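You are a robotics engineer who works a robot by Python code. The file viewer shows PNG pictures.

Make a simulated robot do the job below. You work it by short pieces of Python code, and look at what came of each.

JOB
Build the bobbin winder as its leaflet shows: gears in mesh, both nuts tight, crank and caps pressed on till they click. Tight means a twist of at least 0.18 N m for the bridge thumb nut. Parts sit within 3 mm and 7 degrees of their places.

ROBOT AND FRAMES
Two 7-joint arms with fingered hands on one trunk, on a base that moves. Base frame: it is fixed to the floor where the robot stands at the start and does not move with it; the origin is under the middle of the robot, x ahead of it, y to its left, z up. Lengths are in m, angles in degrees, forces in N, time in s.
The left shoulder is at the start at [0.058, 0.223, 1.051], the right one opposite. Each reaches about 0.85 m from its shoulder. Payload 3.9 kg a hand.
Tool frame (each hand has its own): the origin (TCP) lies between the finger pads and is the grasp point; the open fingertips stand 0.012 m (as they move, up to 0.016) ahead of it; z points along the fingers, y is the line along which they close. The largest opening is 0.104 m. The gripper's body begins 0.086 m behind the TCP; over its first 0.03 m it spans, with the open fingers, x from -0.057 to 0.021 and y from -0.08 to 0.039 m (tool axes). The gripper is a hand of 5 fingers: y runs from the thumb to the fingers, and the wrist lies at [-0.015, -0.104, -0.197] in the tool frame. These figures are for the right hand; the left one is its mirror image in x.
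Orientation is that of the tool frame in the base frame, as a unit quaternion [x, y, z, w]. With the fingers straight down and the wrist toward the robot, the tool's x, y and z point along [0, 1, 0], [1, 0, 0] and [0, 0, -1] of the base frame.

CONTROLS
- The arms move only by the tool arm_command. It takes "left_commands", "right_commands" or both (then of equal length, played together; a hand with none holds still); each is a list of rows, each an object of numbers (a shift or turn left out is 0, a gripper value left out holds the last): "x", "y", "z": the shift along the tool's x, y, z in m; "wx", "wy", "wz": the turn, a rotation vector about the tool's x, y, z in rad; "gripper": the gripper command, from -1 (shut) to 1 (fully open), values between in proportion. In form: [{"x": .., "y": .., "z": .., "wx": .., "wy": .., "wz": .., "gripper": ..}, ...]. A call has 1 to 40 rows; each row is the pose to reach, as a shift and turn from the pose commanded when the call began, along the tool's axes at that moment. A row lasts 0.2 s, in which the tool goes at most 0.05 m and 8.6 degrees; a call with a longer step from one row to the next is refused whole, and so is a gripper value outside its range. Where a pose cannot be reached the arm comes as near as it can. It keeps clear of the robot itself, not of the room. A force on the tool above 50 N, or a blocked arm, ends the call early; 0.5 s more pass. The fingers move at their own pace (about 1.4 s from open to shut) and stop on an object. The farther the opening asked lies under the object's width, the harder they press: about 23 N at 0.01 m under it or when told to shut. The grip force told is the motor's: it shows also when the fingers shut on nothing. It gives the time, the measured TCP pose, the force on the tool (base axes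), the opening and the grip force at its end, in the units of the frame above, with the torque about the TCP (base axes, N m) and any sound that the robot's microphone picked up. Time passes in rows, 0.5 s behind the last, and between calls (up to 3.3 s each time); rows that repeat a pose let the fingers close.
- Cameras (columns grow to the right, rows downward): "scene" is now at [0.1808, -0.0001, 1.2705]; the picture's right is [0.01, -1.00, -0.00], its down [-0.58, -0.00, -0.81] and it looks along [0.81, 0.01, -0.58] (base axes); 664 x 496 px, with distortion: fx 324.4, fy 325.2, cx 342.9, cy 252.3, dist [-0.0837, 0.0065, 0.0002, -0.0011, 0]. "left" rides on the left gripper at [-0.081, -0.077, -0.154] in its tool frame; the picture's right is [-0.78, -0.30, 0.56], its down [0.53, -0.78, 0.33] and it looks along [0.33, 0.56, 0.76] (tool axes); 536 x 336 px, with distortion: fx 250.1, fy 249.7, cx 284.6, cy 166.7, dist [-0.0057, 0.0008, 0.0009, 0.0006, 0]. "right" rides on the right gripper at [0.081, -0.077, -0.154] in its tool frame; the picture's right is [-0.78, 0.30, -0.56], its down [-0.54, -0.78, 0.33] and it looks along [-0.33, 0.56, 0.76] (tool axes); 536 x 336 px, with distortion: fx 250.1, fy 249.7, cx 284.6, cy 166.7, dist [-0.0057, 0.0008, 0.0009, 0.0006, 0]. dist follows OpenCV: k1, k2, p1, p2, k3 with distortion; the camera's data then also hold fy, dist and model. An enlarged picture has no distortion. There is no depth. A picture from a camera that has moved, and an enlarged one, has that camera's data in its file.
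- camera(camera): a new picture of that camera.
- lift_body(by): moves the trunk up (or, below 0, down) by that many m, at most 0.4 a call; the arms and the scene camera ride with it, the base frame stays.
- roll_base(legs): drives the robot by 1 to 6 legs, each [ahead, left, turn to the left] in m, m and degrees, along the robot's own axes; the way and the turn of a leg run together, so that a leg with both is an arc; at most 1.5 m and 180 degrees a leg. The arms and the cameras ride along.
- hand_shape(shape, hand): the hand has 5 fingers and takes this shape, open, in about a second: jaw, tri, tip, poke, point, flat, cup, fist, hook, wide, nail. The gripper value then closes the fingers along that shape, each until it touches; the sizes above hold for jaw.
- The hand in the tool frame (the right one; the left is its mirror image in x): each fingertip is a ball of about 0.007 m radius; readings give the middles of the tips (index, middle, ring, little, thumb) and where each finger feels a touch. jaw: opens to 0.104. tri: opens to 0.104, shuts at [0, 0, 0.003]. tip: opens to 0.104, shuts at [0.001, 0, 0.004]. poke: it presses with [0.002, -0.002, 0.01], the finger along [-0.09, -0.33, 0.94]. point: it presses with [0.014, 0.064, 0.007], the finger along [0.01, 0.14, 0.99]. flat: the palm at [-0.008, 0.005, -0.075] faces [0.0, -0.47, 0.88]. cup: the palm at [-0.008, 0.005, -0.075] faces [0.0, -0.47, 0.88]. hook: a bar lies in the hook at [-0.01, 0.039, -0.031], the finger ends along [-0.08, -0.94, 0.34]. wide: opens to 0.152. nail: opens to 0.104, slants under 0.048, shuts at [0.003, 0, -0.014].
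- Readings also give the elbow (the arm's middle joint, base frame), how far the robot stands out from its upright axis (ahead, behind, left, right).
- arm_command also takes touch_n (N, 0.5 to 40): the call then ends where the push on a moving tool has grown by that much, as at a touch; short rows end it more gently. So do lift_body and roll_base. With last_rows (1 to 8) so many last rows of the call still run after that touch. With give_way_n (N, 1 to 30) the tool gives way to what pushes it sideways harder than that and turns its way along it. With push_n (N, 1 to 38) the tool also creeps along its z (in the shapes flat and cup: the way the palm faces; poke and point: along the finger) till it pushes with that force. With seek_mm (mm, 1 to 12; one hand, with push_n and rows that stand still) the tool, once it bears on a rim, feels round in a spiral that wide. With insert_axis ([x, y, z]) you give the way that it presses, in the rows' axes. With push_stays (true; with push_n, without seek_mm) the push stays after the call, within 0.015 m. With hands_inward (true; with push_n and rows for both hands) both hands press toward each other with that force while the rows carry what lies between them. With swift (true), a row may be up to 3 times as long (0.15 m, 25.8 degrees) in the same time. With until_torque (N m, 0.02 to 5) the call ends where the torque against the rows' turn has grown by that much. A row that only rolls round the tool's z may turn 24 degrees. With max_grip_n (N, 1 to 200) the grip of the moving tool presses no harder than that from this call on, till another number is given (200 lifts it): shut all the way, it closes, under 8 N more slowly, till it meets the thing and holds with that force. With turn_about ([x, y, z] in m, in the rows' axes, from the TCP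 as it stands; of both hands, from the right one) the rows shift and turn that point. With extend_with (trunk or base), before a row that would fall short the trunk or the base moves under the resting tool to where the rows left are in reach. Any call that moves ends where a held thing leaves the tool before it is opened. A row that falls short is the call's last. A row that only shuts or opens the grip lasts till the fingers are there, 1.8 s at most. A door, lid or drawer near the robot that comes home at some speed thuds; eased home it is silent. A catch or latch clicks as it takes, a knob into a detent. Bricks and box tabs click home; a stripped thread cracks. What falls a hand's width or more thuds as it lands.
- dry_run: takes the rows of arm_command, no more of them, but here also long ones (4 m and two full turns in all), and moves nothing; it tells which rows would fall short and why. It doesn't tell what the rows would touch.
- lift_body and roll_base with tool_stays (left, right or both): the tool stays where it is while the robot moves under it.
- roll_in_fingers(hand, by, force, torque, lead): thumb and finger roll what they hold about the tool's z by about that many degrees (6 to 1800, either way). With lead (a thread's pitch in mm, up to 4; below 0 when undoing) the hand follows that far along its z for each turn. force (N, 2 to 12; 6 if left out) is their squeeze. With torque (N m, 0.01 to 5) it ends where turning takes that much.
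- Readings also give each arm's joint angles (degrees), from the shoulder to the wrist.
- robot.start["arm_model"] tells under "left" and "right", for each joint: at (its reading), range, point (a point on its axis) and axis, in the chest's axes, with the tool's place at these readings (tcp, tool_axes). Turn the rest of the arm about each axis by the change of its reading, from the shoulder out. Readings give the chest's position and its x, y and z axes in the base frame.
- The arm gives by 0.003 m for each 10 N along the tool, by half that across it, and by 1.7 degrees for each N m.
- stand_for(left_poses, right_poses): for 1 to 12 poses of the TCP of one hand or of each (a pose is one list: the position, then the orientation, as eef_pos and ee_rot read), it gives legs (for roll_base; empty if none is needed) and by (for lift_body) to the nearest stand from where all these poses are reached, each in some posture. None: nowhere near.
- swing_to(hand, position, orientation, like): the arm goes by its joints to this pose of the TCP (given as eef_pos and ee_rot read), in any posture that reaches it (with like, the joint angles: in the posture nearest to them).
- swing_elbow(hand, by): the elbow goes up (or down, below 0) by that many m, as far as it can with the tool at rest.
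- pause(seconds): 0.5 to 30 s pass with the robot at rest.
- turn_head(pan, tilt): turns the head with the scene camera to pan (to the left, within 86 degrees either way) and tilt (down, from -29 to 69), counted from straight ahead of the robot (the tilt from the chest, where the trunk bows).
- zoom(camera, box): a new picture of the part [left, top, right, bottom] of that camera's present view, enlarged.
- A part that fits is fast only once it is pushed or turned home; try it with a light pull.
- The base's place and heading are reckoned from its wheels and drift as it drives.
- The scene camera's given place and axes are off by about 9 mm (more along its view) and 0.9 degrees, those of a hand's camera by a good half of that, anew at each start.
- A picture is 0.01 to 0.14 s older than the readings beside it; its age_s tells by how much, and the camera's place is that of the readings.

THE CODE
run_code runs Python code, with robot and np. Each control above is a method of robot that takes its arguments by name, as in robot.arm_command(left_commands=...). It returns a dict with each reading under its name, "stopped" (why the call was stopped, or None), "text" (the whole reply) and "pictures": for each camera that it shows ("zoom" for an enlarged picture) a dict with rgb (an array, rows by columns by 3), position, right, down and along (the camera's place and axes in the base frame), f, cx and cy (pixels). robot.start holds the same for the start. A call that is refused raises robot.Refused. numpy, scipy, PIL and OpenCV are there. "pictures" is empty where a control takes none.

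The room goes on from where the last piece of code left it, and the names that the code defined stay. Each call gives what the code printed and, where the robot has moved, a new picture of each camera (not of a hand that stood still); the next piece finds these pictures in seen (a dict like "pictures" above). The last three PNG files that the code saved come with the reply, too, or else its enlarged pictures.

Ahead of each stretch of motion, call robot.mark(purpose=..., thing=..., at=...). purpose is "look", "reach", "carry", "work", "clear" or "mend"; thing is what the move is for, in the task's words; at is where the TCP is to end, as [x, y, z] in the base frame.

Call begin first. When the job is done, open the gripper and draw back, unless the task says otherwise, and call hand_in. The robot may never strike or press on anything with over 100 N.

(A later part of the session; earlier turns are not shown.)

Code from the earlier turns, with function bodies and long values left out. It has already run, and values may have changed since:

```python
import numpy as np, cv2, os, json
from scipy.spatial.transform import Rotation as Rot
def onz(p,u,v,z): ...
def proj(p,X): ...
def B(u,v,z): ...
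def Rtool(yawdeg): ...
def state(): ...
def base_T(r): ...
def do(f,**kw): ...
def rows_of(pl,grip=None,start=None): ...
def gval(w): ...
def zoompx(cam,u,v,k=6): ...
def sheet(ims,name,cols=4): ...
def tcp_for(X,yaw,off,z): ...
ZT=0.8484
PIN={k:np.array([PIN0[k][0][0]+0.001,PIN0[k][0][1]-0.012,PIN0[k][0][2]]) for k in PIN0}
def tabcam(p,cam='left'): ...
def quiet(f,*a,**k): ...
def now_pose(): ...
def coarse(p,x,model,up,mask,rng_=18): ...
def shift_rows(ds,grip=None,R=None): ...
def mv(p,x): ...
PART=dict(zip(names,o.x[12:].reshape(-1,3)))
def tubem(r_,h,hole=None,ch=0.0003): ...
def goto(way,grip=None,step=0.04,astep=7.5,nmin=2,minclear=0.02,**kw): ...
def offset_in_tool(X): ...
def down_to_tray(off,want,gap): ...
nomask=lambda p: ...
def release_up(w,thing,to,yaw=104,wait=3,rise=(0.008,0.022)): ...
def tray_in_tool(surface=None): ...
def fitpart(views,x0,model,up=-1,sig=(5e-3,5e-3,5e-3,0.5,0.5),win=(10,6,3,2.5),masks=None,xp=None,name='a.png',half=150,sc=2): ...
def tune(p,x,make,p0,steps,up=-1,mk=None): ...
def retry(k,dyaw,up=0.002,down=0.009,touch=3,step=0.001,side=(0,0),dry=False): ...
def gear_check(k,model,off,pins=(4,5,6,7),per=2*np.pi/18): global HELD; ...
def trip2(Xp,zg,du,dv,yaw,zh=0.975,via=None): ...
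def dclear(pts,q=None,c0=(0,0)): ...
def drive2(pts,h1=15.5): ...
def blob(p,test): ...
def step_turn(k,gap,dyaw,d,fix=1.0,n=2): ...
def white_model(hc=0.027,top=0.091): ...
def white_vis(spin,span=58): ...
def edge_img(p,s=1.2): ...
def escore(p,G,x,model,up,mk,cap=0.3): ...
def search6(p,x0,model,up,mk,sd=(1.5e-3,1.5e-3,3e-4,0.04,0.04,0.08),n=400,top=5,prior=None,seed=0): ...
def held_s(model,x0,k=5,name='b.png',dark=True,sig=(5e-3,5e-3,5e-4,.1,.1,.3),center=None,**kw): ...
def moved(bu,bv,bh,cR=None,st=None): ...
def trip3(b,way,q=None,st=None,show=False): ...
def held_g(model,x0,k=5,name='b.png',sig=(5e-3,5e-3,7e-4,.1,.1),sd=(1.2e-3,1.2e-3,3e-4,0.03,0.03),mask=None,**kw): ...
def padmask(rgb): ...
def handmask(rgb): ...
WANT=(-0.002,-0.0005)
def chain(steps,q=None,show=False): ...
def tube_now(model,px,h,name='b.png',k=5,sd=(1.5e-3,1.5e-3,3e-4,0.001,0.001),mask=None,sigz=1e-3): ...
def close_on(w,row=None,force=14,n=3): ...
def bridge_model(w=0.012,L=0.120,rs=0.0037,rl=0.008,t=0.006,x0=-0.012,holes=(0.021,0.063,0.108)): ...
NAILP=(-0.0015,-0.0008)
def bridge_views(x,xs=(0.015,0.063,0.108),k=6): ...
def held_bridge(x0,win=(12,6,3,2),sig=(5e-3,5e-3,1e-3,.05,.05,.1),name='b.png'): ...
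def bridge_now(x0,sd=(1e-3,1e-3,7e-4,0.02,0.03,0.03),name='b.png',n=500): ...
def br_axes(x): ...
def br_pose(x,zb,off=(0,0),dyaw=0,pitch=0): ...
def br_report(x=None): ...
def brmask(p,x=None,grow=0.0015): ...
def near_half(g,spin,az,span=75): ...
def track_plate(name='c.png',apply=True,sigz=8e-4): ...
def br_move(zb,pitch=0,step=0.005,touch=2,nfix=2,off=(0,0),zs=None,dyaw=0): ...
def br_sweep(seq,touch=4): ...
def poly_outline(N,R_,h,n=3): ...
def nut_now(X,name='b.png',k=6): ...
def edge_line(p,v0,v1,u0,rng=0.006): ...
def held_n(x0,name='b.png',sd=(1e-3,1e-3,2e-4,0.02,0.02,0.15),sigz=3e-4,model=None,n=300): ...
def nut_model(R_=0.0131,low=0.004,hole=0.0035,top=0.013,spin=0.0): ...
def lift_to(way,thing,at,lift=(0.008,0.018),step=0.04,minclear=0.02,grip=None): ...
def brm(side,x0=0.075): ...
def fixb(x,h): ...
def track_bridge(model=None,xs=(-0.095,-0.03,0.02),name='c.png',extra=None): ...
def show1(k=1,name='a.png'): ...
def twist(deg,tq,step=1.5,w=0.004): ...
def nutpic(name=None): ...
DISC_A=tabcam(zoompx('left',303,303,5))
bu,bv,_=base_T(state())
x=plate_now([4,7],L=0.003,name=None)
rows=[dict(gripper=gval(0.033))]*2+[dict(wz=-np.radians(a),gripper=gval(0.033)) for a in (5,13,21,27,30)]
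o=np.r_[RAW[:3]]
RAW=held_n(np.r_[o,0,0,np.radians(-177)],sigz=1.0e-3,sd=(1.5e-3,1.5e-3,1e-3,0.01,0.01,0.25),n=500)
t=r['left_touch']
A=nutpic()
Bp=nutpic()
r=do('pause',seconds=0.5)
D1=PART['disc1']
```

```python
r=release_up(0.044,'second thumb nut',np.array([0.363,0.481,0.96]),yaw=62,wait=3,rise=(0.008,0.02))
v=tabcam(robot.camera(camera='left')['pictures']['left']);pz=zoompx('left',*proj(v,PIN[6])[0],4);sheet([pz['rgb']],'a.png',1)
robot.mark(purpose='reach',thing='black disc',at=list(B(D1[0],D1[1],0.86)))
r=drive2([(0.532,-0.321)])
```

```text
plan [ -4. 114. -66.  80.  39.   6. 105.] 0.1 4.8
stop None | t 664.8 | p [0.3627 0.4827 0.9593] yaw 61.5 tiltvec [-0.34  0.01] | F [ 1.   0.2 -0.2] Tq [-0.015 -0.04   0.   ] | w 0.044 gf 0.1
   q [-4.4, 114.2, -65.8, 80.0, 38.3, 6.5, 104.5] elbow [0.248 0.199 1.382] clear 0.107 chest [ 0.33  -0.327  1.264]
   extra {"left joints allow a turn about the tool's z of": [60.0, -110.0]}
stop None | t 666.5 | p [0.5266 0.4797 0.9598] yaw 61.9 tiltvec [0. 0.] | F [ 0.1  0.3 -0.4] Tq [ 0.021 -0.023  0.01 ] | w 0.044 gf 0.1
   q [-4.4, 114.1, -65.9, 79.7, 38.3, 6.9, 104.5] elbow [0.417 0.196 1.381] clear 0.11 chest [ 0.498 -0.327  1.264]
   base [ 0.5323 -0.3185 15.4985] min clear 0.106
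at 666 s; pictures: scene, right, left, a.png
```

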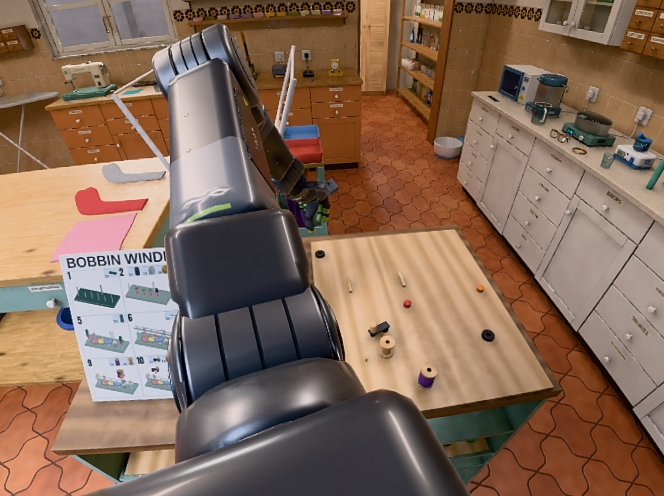

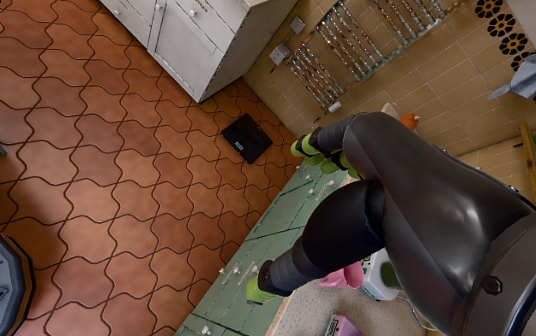

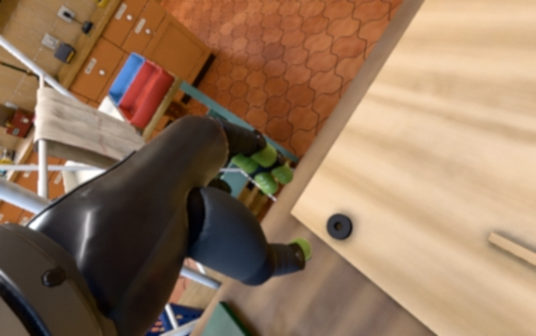

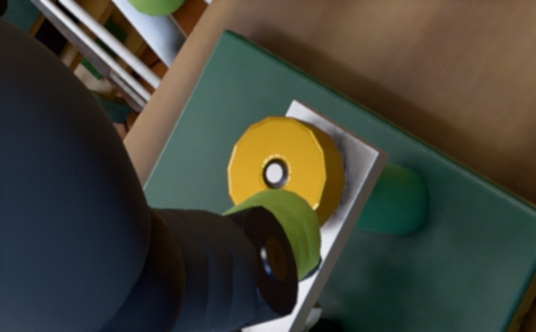

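```python
p=DISC_A;X=onz(p,262,170,ZT+0.008);X[2]=ZT
q=(0.015,0.008,0.005)
mk=nomask(p)
for it in range(3):
    m=tubem(*q);x=coarse(p,np.r_[X,0,0],m,1,mk,30) if it==0 else x
    x=quiet(fitpart,[p],x,m,up=1,sig=(5e-3,5e-3,1e-5,1e-4,1e-4),win=(6,3),half=None,name='a.png',masks=[mk],xp=np.r_[x[:2],ZT,0,0])
    q=tune(p,x,tubem,q,(0.0003,0.0004,0.0002) if it==0 else (0.0001,0.0002,0.0001),up=1);print(q,x)
DISCP=tuple(q);M_D=tubem(*DISCP)
x=fitpart([p],x,M_D,up=1,sig=(5e-3,5e-3,1e-5,1e-4,1e-4),win=(3,2),half=None,name='a.png',masks=[mk],xp=np.r_[x[:2],ZT,0,0])
XD=tube_now(M_D,(339,227),DISCP[1],k=6,mask=padmask,sigz=1e-4);print(XD,offset_in_tool(XD)*1e3)
```

```text
[0.0138 0.008  0.0048] [ 0.881   0.1515  0.8484 -0.     -0.    ]
[0.014  0.008  0.0049] [ 0.8811  0.1516  0.8484  0.     -0.    ]
[0.0141 0.0082 0.0046] [ 0.8813  0.1517  0.8484  0.     -0.    ]
fit [881.4 151.6 848.4] tilt/spin [-0. -0.] sd [0. 0. 0.] [0. 0.] med px 0.42 126
   search [np.float64(0.951), np.float64(0.951)]
fit [529.  482.2 848.4] tilt/spin [-0.  0.] sd [0.1 0.1 0.1] [0.1 0.1] med px 0.44 133
[0.529  0.4822 0.8484] [ -2.2098   2.2856 110.9682]
at 666 s; pictures: a.png, b.png
```

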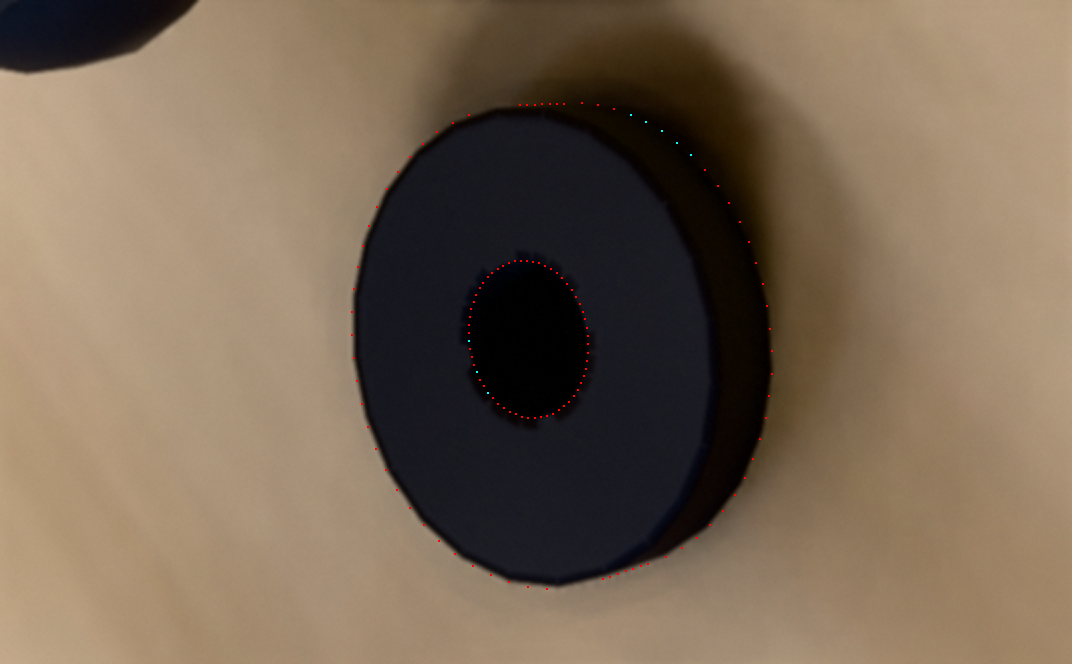

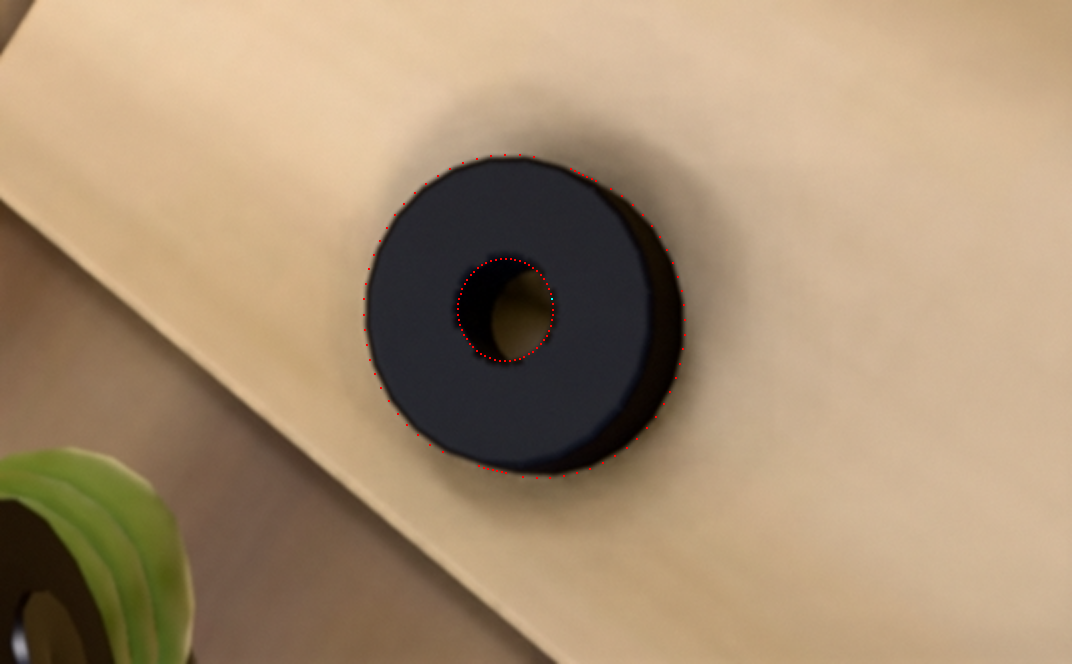

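```python
DISCP=(0.0139,0.008,0.0046);M_D=tubem(*DISCP)
Rg=Rtool(66)@Rot.from_rotvec([np.radians(-1.0),0,0]).as_matrix()
r=goto([(tcp_for(XD,Rg,WANT,0.876),Rg)],step=0.025,grip=gval(0.04))
XD=tube_now(M_D,XD,DISCP[1],k=6,mask=padmask,sigz=1e-3);o=offset_in_tool(XD);print(XD,o*1e3,now_pose()[0])
```

```text
plan: rows 6 q [  8. 100. -71.  74.  35.  -3. 101.] clear 0.063 max dq 3.2
stop None | t 668.1 | p [0.53   0.4824 0.8773] yaw 66.0 tiltvec [0.45 1.03] | F [-0.2  0.5  0.1] Tq [-0.031  0.019  0.   ] | w 0.0399 gf 0.1
   q [10.9, 100.1, -73.7, 73.7, 35.4, -3.0, 100.5] elbow [0.393 0.212 1.302] clear 0.062 chest [ 0.501 -0.328  1.265]
   extra {"left joints allow a turn about the tool's z of": [60.0, -120.0]}
   search [np.float64(0.886), np.float64(0.886)]
fit [529.9 483.1 850.5] tilt/spin [ 0. -0.] sd [0.1 0.3 0.4] [0.1 0.1] med px 0.24 126
[0.5299 0.4831 0.8505] [-0.0462 -1.9514 26.9455] [0.5304 0.4844 0.8775]
at 668 s; pictures: scene, right, left, b.png
```

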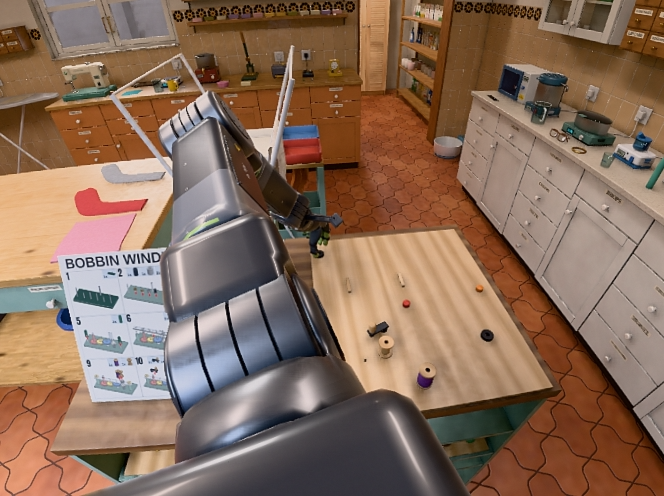

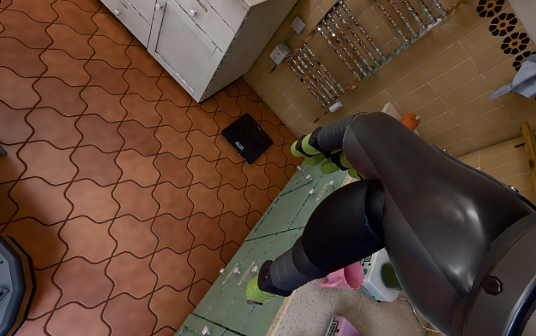

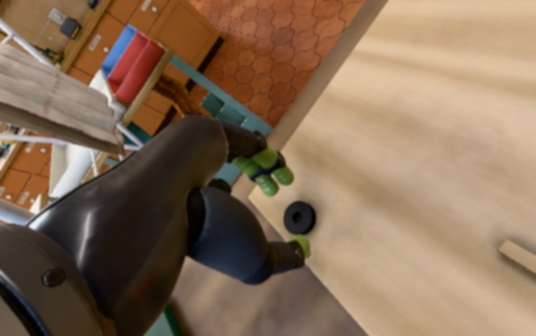

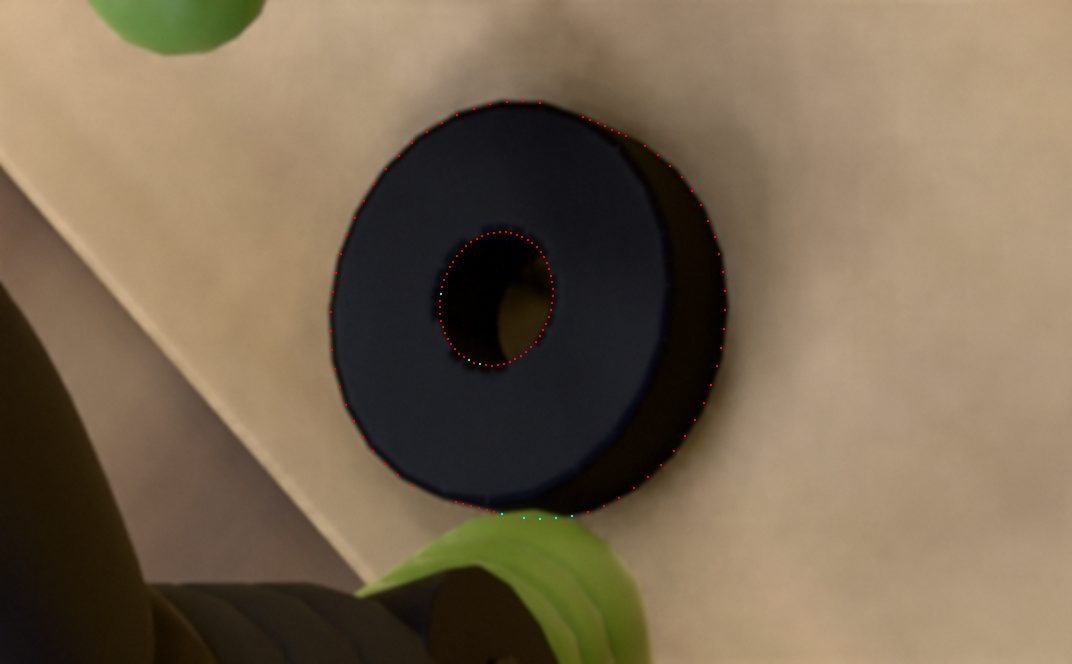

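```python
r=down_to_tray(np.array([0.0004,-0.0015]),(-0.0015,-0.0005),0.016)
print(r['left_fingertips'])
RAW=held_g(M_D,np.array([-0.0015,-0.0005,0.012,0,0]),k=6,sig=(5e-3,5e-3,3e-4,.01,.01),sd=(1.2e-3,1.2e-3,2e-4,0.005,0.005))
```

```text
stop stopped in row 7 (left hand): the force on the tool changed by as much as was asked; the commanded pose now lies on the row's line, as far along as the tool got | t 670.1 | p [0.5279 0.4824 0.8604] yaw 66.0 tiltvec [0.34 1.03] | F [-0.5 -0.7  0.5] Tq [-0.027 -0.012  0.03 ] | w 0.0399 gf 0.1
   q [16.5, 97.6, -78.9, 71.6, 32.9, -3.1, 101.5] elbow [0.394 0.21  1.29 ] clear 0.054 chest [ 0.502 -0.328  1.265]
   extra {"left joints allow a turn about the tool's z of": [60.0, -110.0], 'stopped in row 7 (left hand)': "the force on the tool changed by as much as was asked; the commanded pose now lies on the row's line, as far along as the tool got"}
[[-0.0078, 0.0277, 0.0046], [0.0086, 0.027, 0.0037], [0.0252, -0.0069, -0.055], [0.0354, -0.008, -0.0626], [-0.0004, -0.0285, 0.0034]]
   search [np.float64(0.882), np.float64(0.882), np.float64(0.882), np.float64(0.882), np.float64(0.881)]
fit [-1.9 -0.6 11.7] tilt/spin [0.2 0.1] sd [0.1 0.1 0.3] [0.4 0.4] med px 0.45 128
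at 670 s; pictures: scene, left, b.png
```

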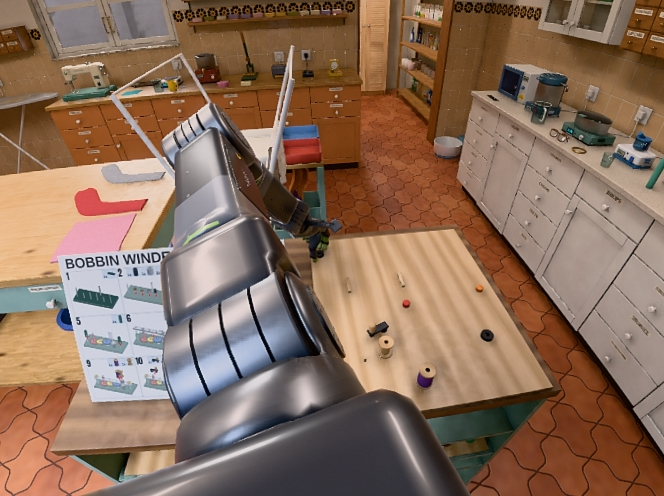

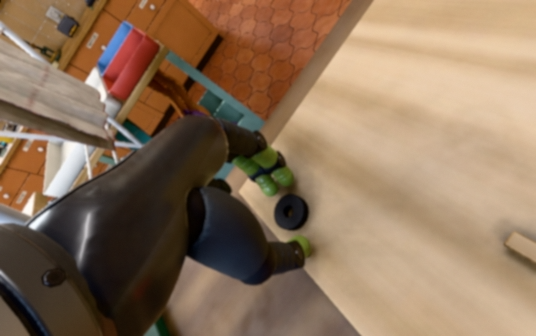

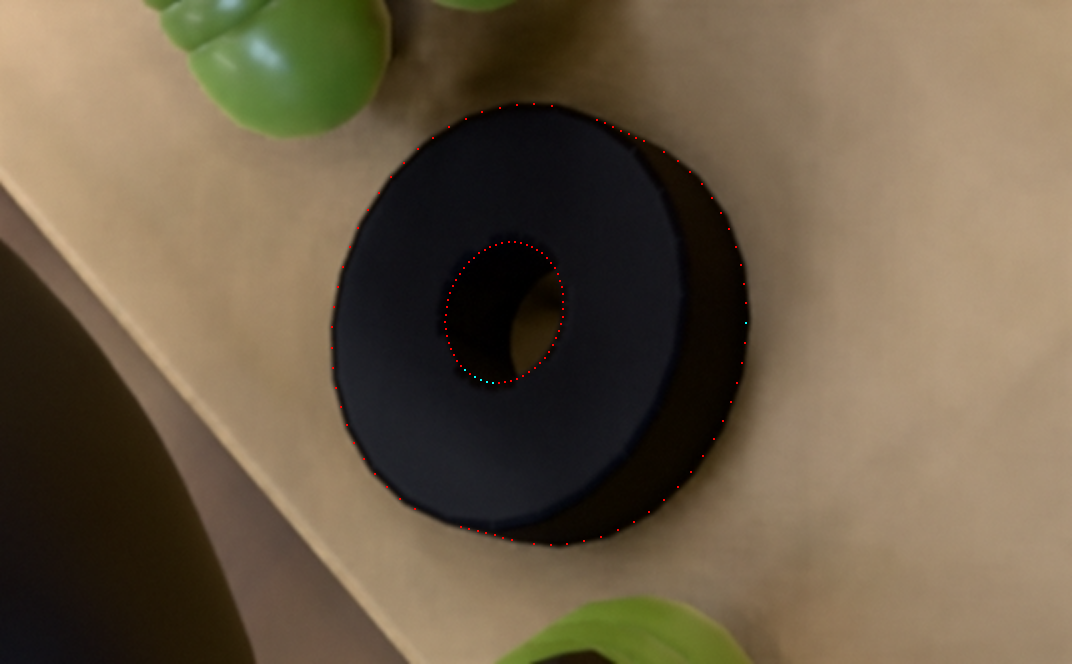

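```python
r=do('arm_command',left_commands=[dict(gripper=gval(0.013))]*3,max_grip_n=13,push_n=2)
print(r['left_fingertips'])
RAW=held_g(M_D,RAW,k=6,sig=(5e-3,5e-3,4e-4,.05,.05),sd=(1.0e-3,1.0e-3,2e-4,0.01,0.01))
```

```text
stop None | t 671.9 | p [0.5276 0.4826 0.8606] yaw 66.0 tiltvec [0.34 1.15] | F [1.  1.  2.9] Tq [-0.026  0.01  -0.03 ] | w 0.0217 gf 13.2
   q [17.6, 97.5, -79.9, 71.5, 32.4, -3.0, 101.8] elbow [0.391 0.21  1.291] clear 0.053 chest [ 0.502 -0.327  1.264]
   extra {'left_mean force': [1.0, 0.06, 3.11], 'left_touch': [[-0.0053, 0.0138, 0.0054], [0.0069, 0.0126, 0.0063], None, None, [0.0002, -0.012, 0.0048]], 'right_mean force': [-0.24, 0.19, 0.0], "left joints allow a turn about the tool's z of": [60.0, -110.0]}
[[-0.0078, 0.0182, 0.004], [0.009, 0.0172, 0.0031], [0.0252, -0.0061, -0.0642], [0.0372, -0.0065, -0.0706], [-0.0004, -0.0163, 0.0021]]
   search [np.float64(0.547), np.float64(0.547), np.float64(0.547), np.float64(0.547), np.float64(0.547)]
fit [-2.6 -0.2 11.5] tilt/spin [0.2 0.6] sd [0.2 0.2 0.3] [1.  0.8] med px 0.58 76
at 672 s; pictures: scene, left, b.png
```

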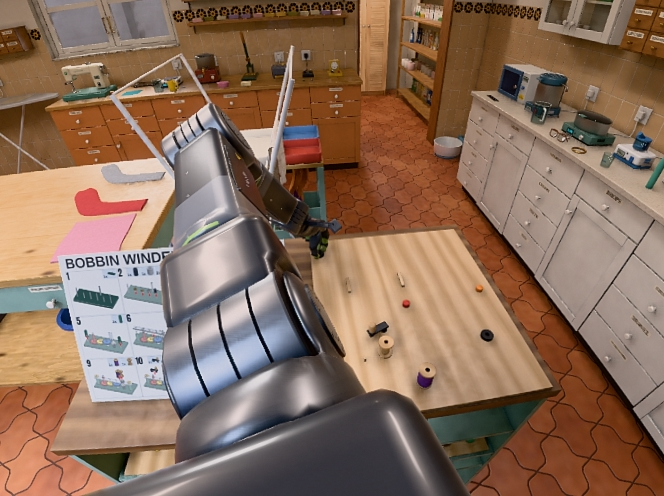

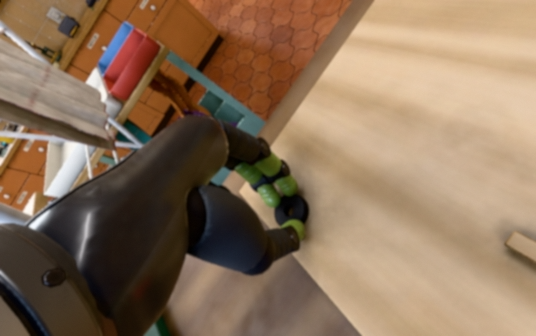

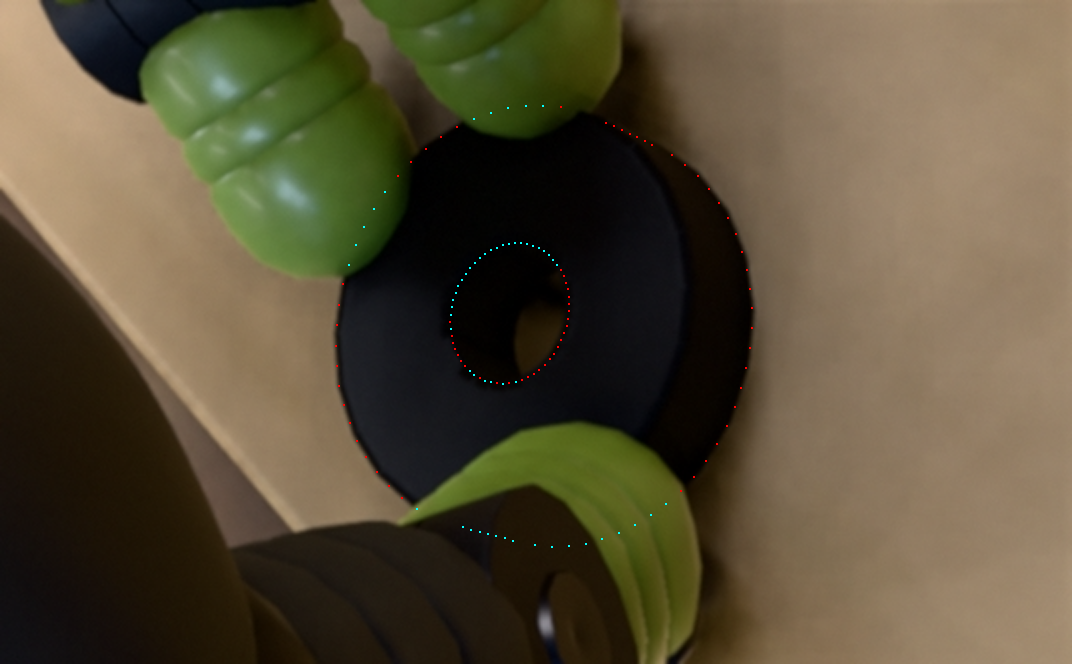

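```python
robot.mark(purpose='carry',thing='black disc',at=list(B(PIN[5][0],PIN[5][1],0.922)))
r=do('arm_command',left_commands=shift_rows([(0,0,0.004),(0,0,0.011),(0,0,0.02)]))
t=r['left_touch'];assert t[0] and t[1] and t[4] and r['left_gripper_width']>0.018
RAW=held_g(M_D,RAW,k=6,sig=(5e-3,5e-3,6e-4,.05,.05),sd=(1.0e-3,1.0e-3,3e-4,0.02,0.02))
bu,bv,_=base_T(state())
chain([('a',[(np.array([bu-0.07,bv+0.795,1.003]),90)]),('b',(0.385,-0.321,15.5)),('a',[(np.r_[PIN[5][:2],0.985],92)]),('a',[(np.r_[PIN[5][:2],0.92],92)])])
```

```text
stop None | t 673.0 | p [0.5276 0.4827 0.88  ] yaw 66.0 tiltvec [0.34 1.03] | F [ 0.4  0.6 -0.1] Tq [-0.008  0.018  0.04 ] | w 0.0167 gf 8.7
   q [11.9, 100.7, -74.9, 74.1, 35.4, -2.7, 100.5] elbow [0.391 0.213 1.308] clear 0.064 chest [ 0.502 -0.327  1.264]
   extra {'left_touch': [[-0.0054, 0.0098, 0.0062], [0.0052, 0.0112, 0.0084], None, None, [0.0064, -0.0137, 0.0098]], "left joints allow a turn about the tool's z of": [60.0, -120.0]}
Traceback (most recent call last):
  File "code286", line 3, in <module>
    t=r['left_touch'];assert t[0] and t[1] and t[4] and r['left_gripper_width']>0.018
                             ^^^^^^^^^^^^^^^^^^^^^^^^^^^^^^^^^^^^^^^^^^^^^^^^^^^^^^^^
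AssertionError
at 673 s; pictures: scene, left
```

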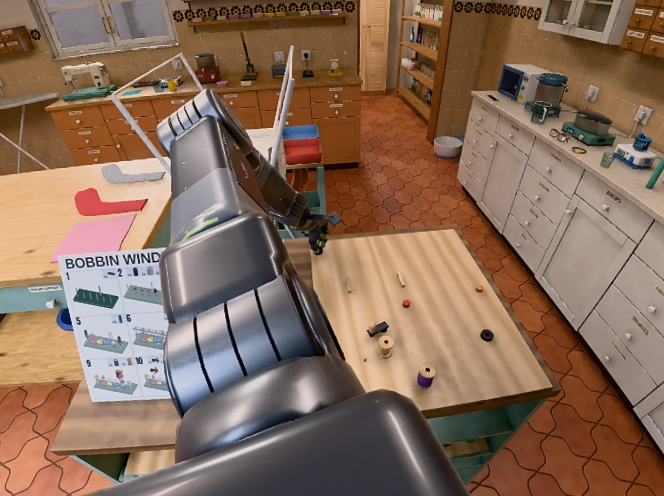

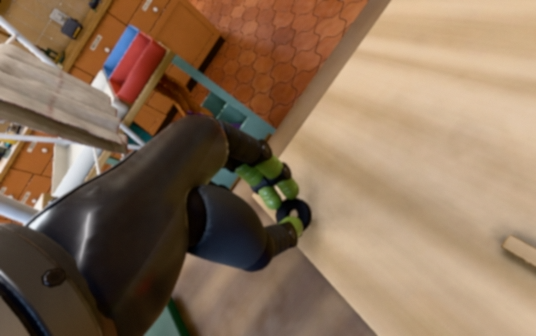

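```python
print(r['left_fingertips'])
RAW2=held_g(M_D,RAW+[0,0,0.005,0,0],k=6,sig=(5e-3,5e-3,3e-3,.3,.3),sd=(2.0e-3,2.0e-3,3e-3,0.1,0.1),n=600)
```

```text
[[-0.0103, 0.0139, 0.0039], [0.0092, 0.0132, 0.0031], [0.0252, -0.0047, -0.0651], [0.0363, -0.0058, -0.0696], [-0.0001, -0.0128, 0.0018]]
   search [np.float64(0.528), np.float64(0.521), np.float64(0.521), np.float64(0.425), np.float64(0.395)]
fit [-2.  -2.8 13.2] tilt/spin [-8.7  6.7] sd [0.3 0.2 0.5] [1.3 0.8] med px 0.22 77
at 673 s; pictures: b.png
```

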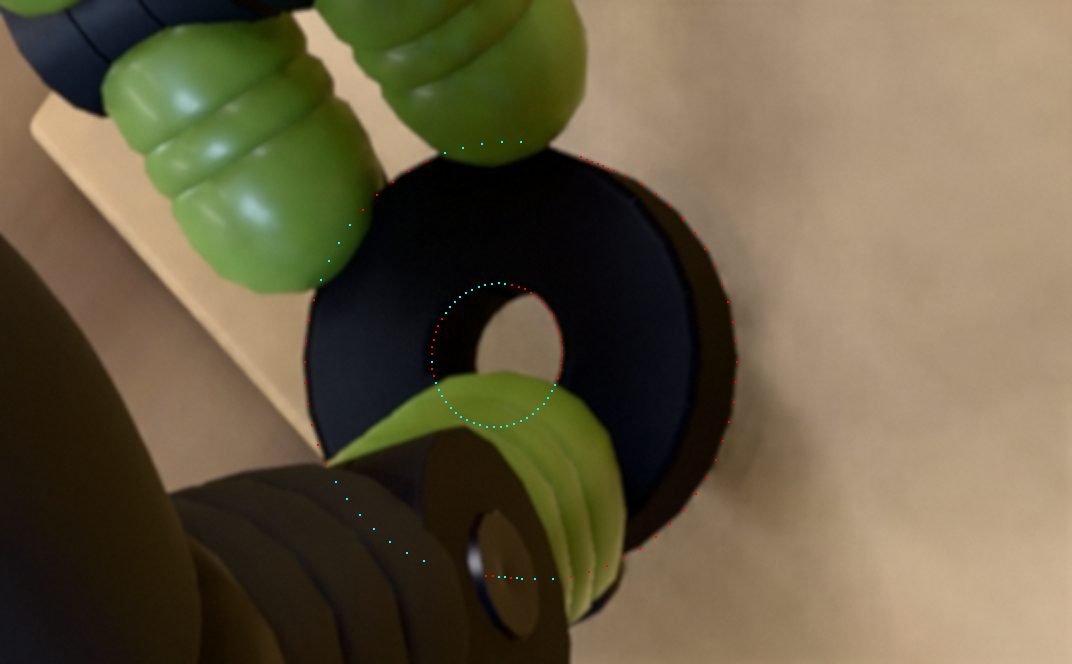

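```python
robot.mark(purpose='mend',thing='black disc',at=list(B(XD[0],XD[1],0.862)))
r=do('arm_command',left_commands=shift_rows([(0,0,-z_) for z_ in (0.005,0.010,0.013,0.015,0.0165,0.018)]),touch_n=2)
p0,R0=now_pose()
pl=[(p0,R0)]*2+[(p0+[0,0,0.008],R0),(p0+[0,0,0.018],Rtool(66)),(p0+[0,0,0.022],Rtool(66))]
r=do('arm_command',left_commands=rows_of(pl,gval(0.04),start=(p0,R0)))
r=do('hand_shape',shape='nail',hand='left')
XD=tube_now(M_D,np.r_[XD[:2],ZT],DISCP[1],k=6,mask=padmask,sigz=1e-4);o=offset_in_tool(XD);print(XD,o*1e3,now_pose()[0],r['left_fingertips'])
```

```text
stop stopped in row 6 (left hand): the force on the tool changed by as much as was asked; the commanded pose now lies on the row's line, as far along as the tool got | t 674.7 | p [0.5274 0.483  0.8655] yaw 66.0 tiltvec [0.34 1.03] | F [ 0.3 -0.9  1. ] Tq [ 0.001  0.022 -0.01 ] | w 0.017 gf 12.3
   q [15.7, 98.4, -78.1, 72.3, 33.8, -3.1, 100.9] elbow [0.391 0.21  1.292] clear 0.056 chest [ 0.502 -0.327  1.264]
   extra {'left_touch': [[-0.0061, 0.0129, 0.0104], [0.0053, 0.0101, 0.0099], None, None, [-0.0032, -0.0129, 0.0098]], "left joints allow a turn about the tool's z of": [60.0, -120.0], 'stopped in row 6 (left hand)': "the force on the tool changed by as much as was asked; the commanded pose now lies on the row's line, as far along as the tool got"}
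stop None | t 676.7 | p [0.5286 0.483  0.8865] yaw 65.9 tiltvec [-0.23 -0.12] | F [-0.1 -0.   0.3] Tq [-0.04   0.015 -0.02 ] | w 0.0398 gf 0.1
   q [-2.3, 102.6, -64.4, 73.9, 39.9, -0.3, 100.2] elbow [0.403 0.211 1.317] clear 0.071 chest [ 0.503 -0.328  1.264]
   extra {"left joints allow a turn about the tool's z of": [60.0, -120.0]}
stop None | t 677.6 | p [0.5283 0.4829 0.8863] yaw 65.9 tiltvec [-0.11 -0.11] | F [0.  1.1 0.4] Tq [-0.017  0.014  0.   ] | w 0.0943 gf 0.1
   q [-2.2, 102.6, -64.5, 73.9, 39.9, -0.2, 100.2] elbow [0.403 0.211 1.317] clear 0.071 chest [ 0.502 -0.328  1.264]
   search [np.float64(0.935), np.float64(0.935)]
fit [533.2 480.9 848.4] tilt/spin [0. 0.] sd [0.1 0.1 0.1] [0.1 0.1] med px 0.63 127
[0.5332 0.4809 0.8484] [-5.0112  0.0914 39.1618] [0.5286 0.4829 0.8876] [[-0.0011, 0.0541, 0.0043], [0.0087, -0.0044, -0.0424], [0.0255, -0.0075, -0.055], [0.0373, -0.0074, -0.0623], [0.0007, -0.059, 0.0019]]
at 680 s; pictures: scene, left, b.png
```

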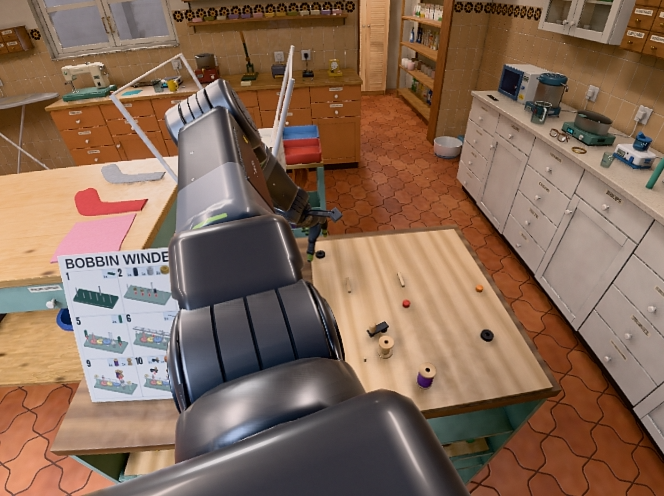

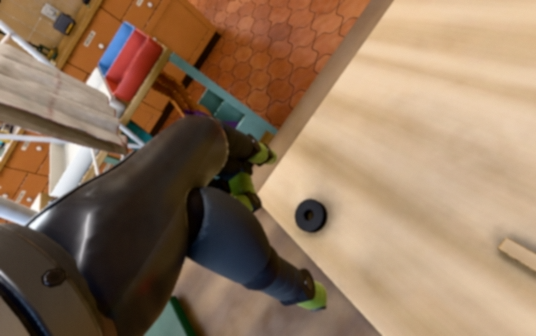

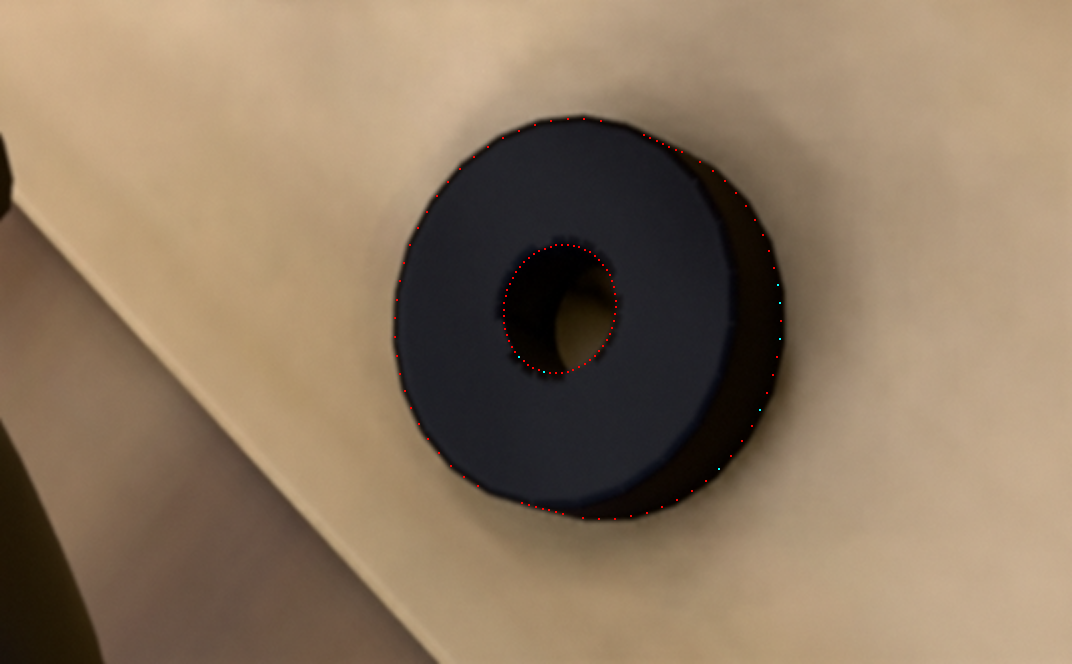

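```python
robot.mark(purpose='reach',thing='black disc',at=list(B(XD[0],XD[1],0.8415)))
r=goto([(tcp_for(XD,66,NAILP,0.863),66)],step=0.006,grip=gval(0.039),nmin=5)
print(r['left_fingertips'])
ZS=[];g=tray_in_tool()
XD=tube_now(M_D,np.r_[XD[:2],ZT],DISCP[1],k=6,mask=padmask,sigz=1e-3);o=offset_in_tool(XD);print(XD,o*1e3,now_pose()[0],g)
```

```text
plan: rows 7 q [ -0.  98. -65.  72.  38.  -2.  99.] clear 0.058 max dq 0.8
stop None | t 681.8 | p [0.5304 0.483  0.8629] yaw 65.9 tiltvec [-0.11 -0.11] | F [-0.4 -0.2  0.9] Tq [-0.017  0.014  0.   ] | w 0.0379 gf 0.0
   q [-1.2, 98.6, -64.1, 71.3, 38.9, -1.5, 99.0] elbow [0.408 0.217 1.295] clear 0.059 chest [ 0.502 -0.328  1.264]
   extra {"left joints allow a turn about the tool's z of": [60.0, -110.0]}
[[-0.0007, 0.0263, -0.0135], [0.0085, -0.0038, -0.048], [0.0255, -0.0075, -0.055], [0.0364, -0.0075, -0.0611], [-0.0008, -0.0267, -0.015]]
   search [np.float64(0.846), np.float64(0.846)]
fit [533.6 479.3 849.7] tilt/spin [-0. -0.] sd [0.1 0.2 0.4] [0.1 0.1] med px 0.26 122
[0.5336 0.4793 0.8497] [-3.2128 -1.28   12.8802] [0.5312 0.4818 0.8625] 0.014314824829735118
at 682 s; pictures: scene, left, b.png
```

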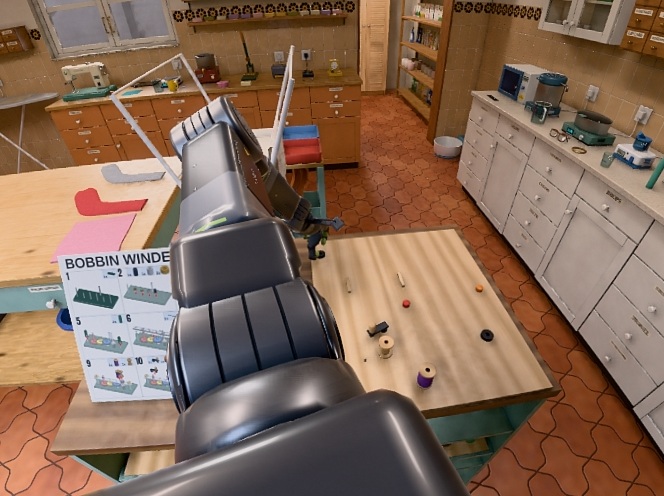

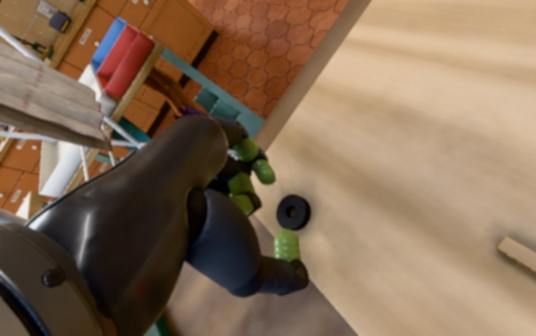

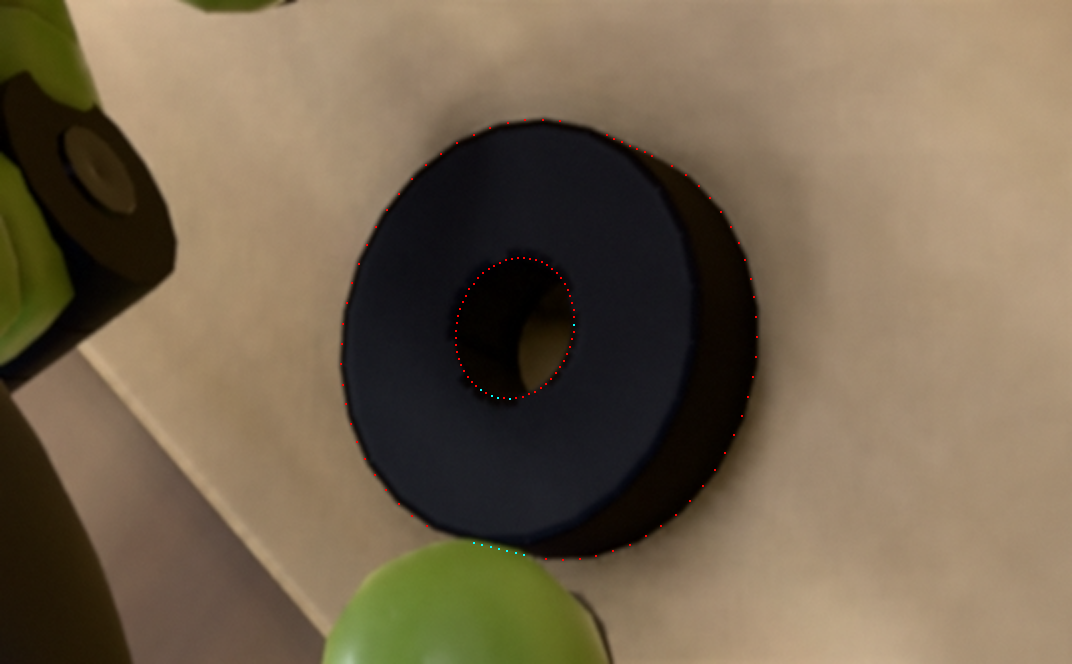

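```python
r=down_to_tray(np.array([-0.00285,-0.00095]),NAILP,0.0205)
print(r['left_fingertips'])
RAW=held_g(M_D,np.array([-0.0015,-0.0008,-0.0069,0,0]),k=5,sig=(5e-3,5e-3,6e-4,.005,.005),sd=(1.2e-3,1.2e-3,3e-4,0.003,0.003))
```

```text
stop None | t 683.8 | p [0.5311 0.4802 0.8409] yaw 65.9 tiltvec [0. 0.] | F [-0.6 -0.2  1.9] Tq [-0.006 -0.036 -0.04 ] | w 0.0405 gf 0.0
   q [1.0, 94.7, -65.1, 68.3, 37.3, -2.1, 98.4] elbow [0.402 0.216 1.271] clear 0.046 chest [ 0.501 -0.328  1.264]
   extra {'left_touch': [[-0.0049, 0.0228, -0.0067], None, None, None, None], "left joints allow a turn about the tool's z of": [50.0, -110.0]}
[[-0.0017, 0.0253, -0.0144], [0.009, -0.0034, -0.0474], [0.0255, -0.0075, -0.055], [0.0364, -0.0075, -0.0611], [-0.0012, -0.0274, -0.0152]]
   search [np.float64(0.758), np.float64(0.758), np.float64(0.758), np.float64(0.757), np.float64(0.757)]
fit [-1.7 -1.  -8. ] tilt/spin [-0.  0.] sd [0.2 0.2 0.4] [0.3 0.3] med px 0.47 95
at 684 s; pictures: scene, left, b.png
```

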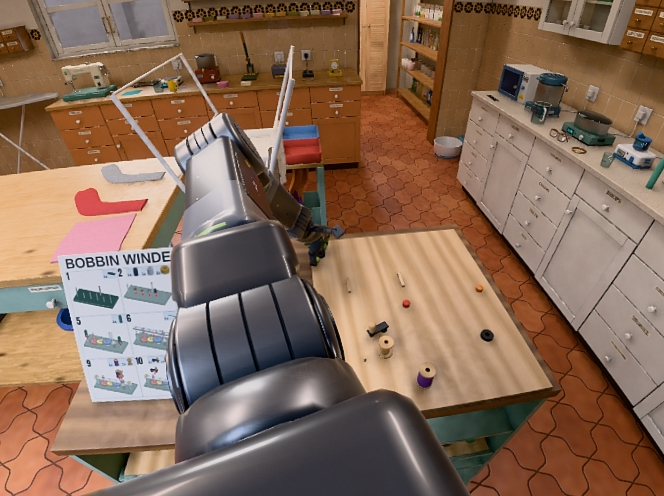

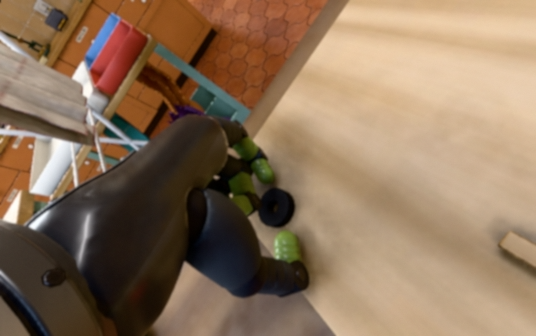

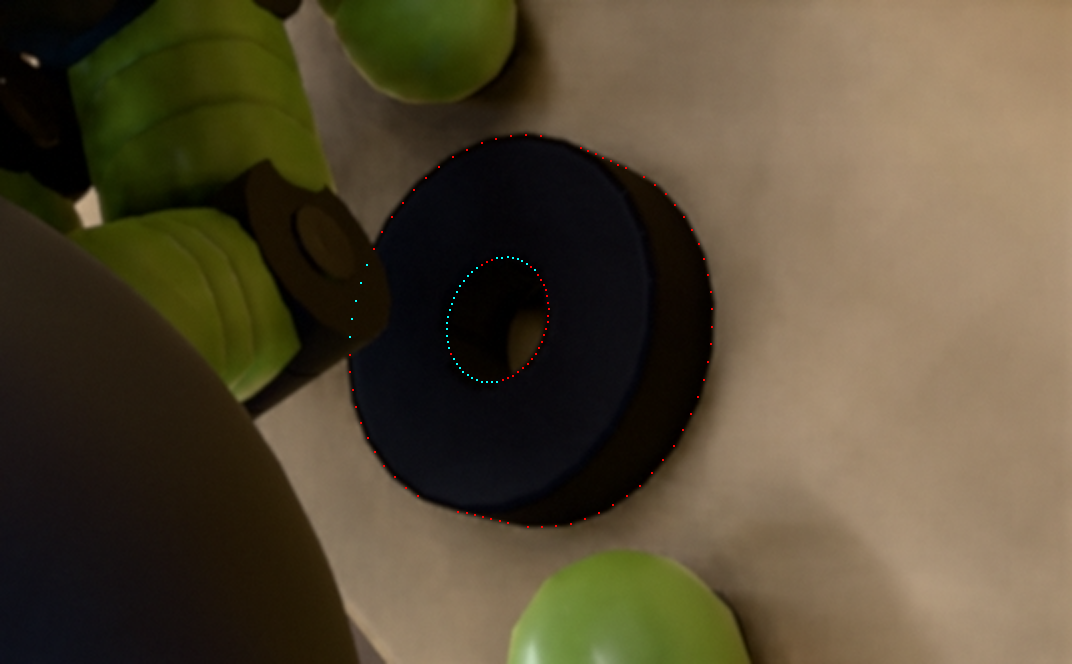

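```python
r=do('arm_command',left_commands=[dict(gripper=-1.0)]*3,max_grip_n=5,push_n=3)
print(r['left_fingertips'])
t=r['left_touch'];assert t[0] and t[4]
robot.mark(purpose='carry',thing='black disc',at=list(B(PIN[5][0],PIN[5][1],0.93)))
r=do('arm_command',left_commands=shift_rows([(0,0,0.006),(0,0,0.014),(0,0,0.022)]))
print(r['left_fingertips'])
RAW=held_g(M_D,RAW,k=5,sig=(5e-3,5e-3,8e-4,.1,.1),sd=(1.2e-3,1.2e-3,5e-4,0.04,0.04),n=400)
```

```text
stop None | t 685.8 | p [0.5311 0.4801 0.8411] yaw 66.1 tiltvec [-0.11 -0.  ] | F [-1.4 -1.4  4. ] Tq [ 0.074 -0.043  0.02 ] | w 0.0219 gf 5.4
   q [0.5, 94.6, -64.5, 68.2, 37.6, -2.1, 98.1] elbow [0.401 0.214 1.274] clear 0.046 chest [ 0.502 -0.329  1.264]
   extra {'left_mean force': [-0.77, -0.28, 2.93], 'left_touch': [[-0.0018, 0.0127, -0.0086], None, None, None, [-0.0035, -0.0147, -0.0133]], 'right_mean force': [0.09, 0.09, -0.16], "left joints allow a turn about the tool's z of": [50.0, -110.0]}
[[-0.004, 0.0168, -0.0144], [0.0093, -0.0044, -0.0547], [0.0246, -0.0075, -0.062], [0.0377, -0.0069, -0.0684], [-0.003, -0.0206, -0.015]]
stop None | t 686.9 | p [0.5314 0.4802 0.8609] yaw 66.0 tiltvec [ 0.   -0.23] | F [ 0.4  0.6 -0.5] Tq [ 0.032  0.026 -0.03 ] | w 0.0209 gf 4.8
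   q [0.8, 98.3, -65.5, 71.6, 38.5, -2.0, 98.8] elbow [0.403 0.213 1.293] clear 0.057 chest [ 0.502 -0.329  1.265]
   extra {'left_touch': [[-0.0018, 0.0125, -0.0114], None, None, None, [-0.0033, -0.0122, -0.0131]], "left joints allow a turn about the tool's z of": [60.0, -110.0]}
[[-0.0031, 0.0184, -0.0123], [0.0092, -0.0023, -0.0574], [0.0249, -0.0061, -0.064], [0.0374, -0.0055, -0.0688], [-0.003, -0.0188, -0.0151]]
   search [np.float64(0.712), np.float64(0.712), np.float64(0.711), np.float64(0.71), np.float64(0.701)]
fit [-2.4 -1.9 -8.4] tilt/spin [3.3 0.5] sd [0.3 0.3 0.4] [0.8 0.7] med px 0.33 102
at 687 s; pictures: scene, left, b.png
```

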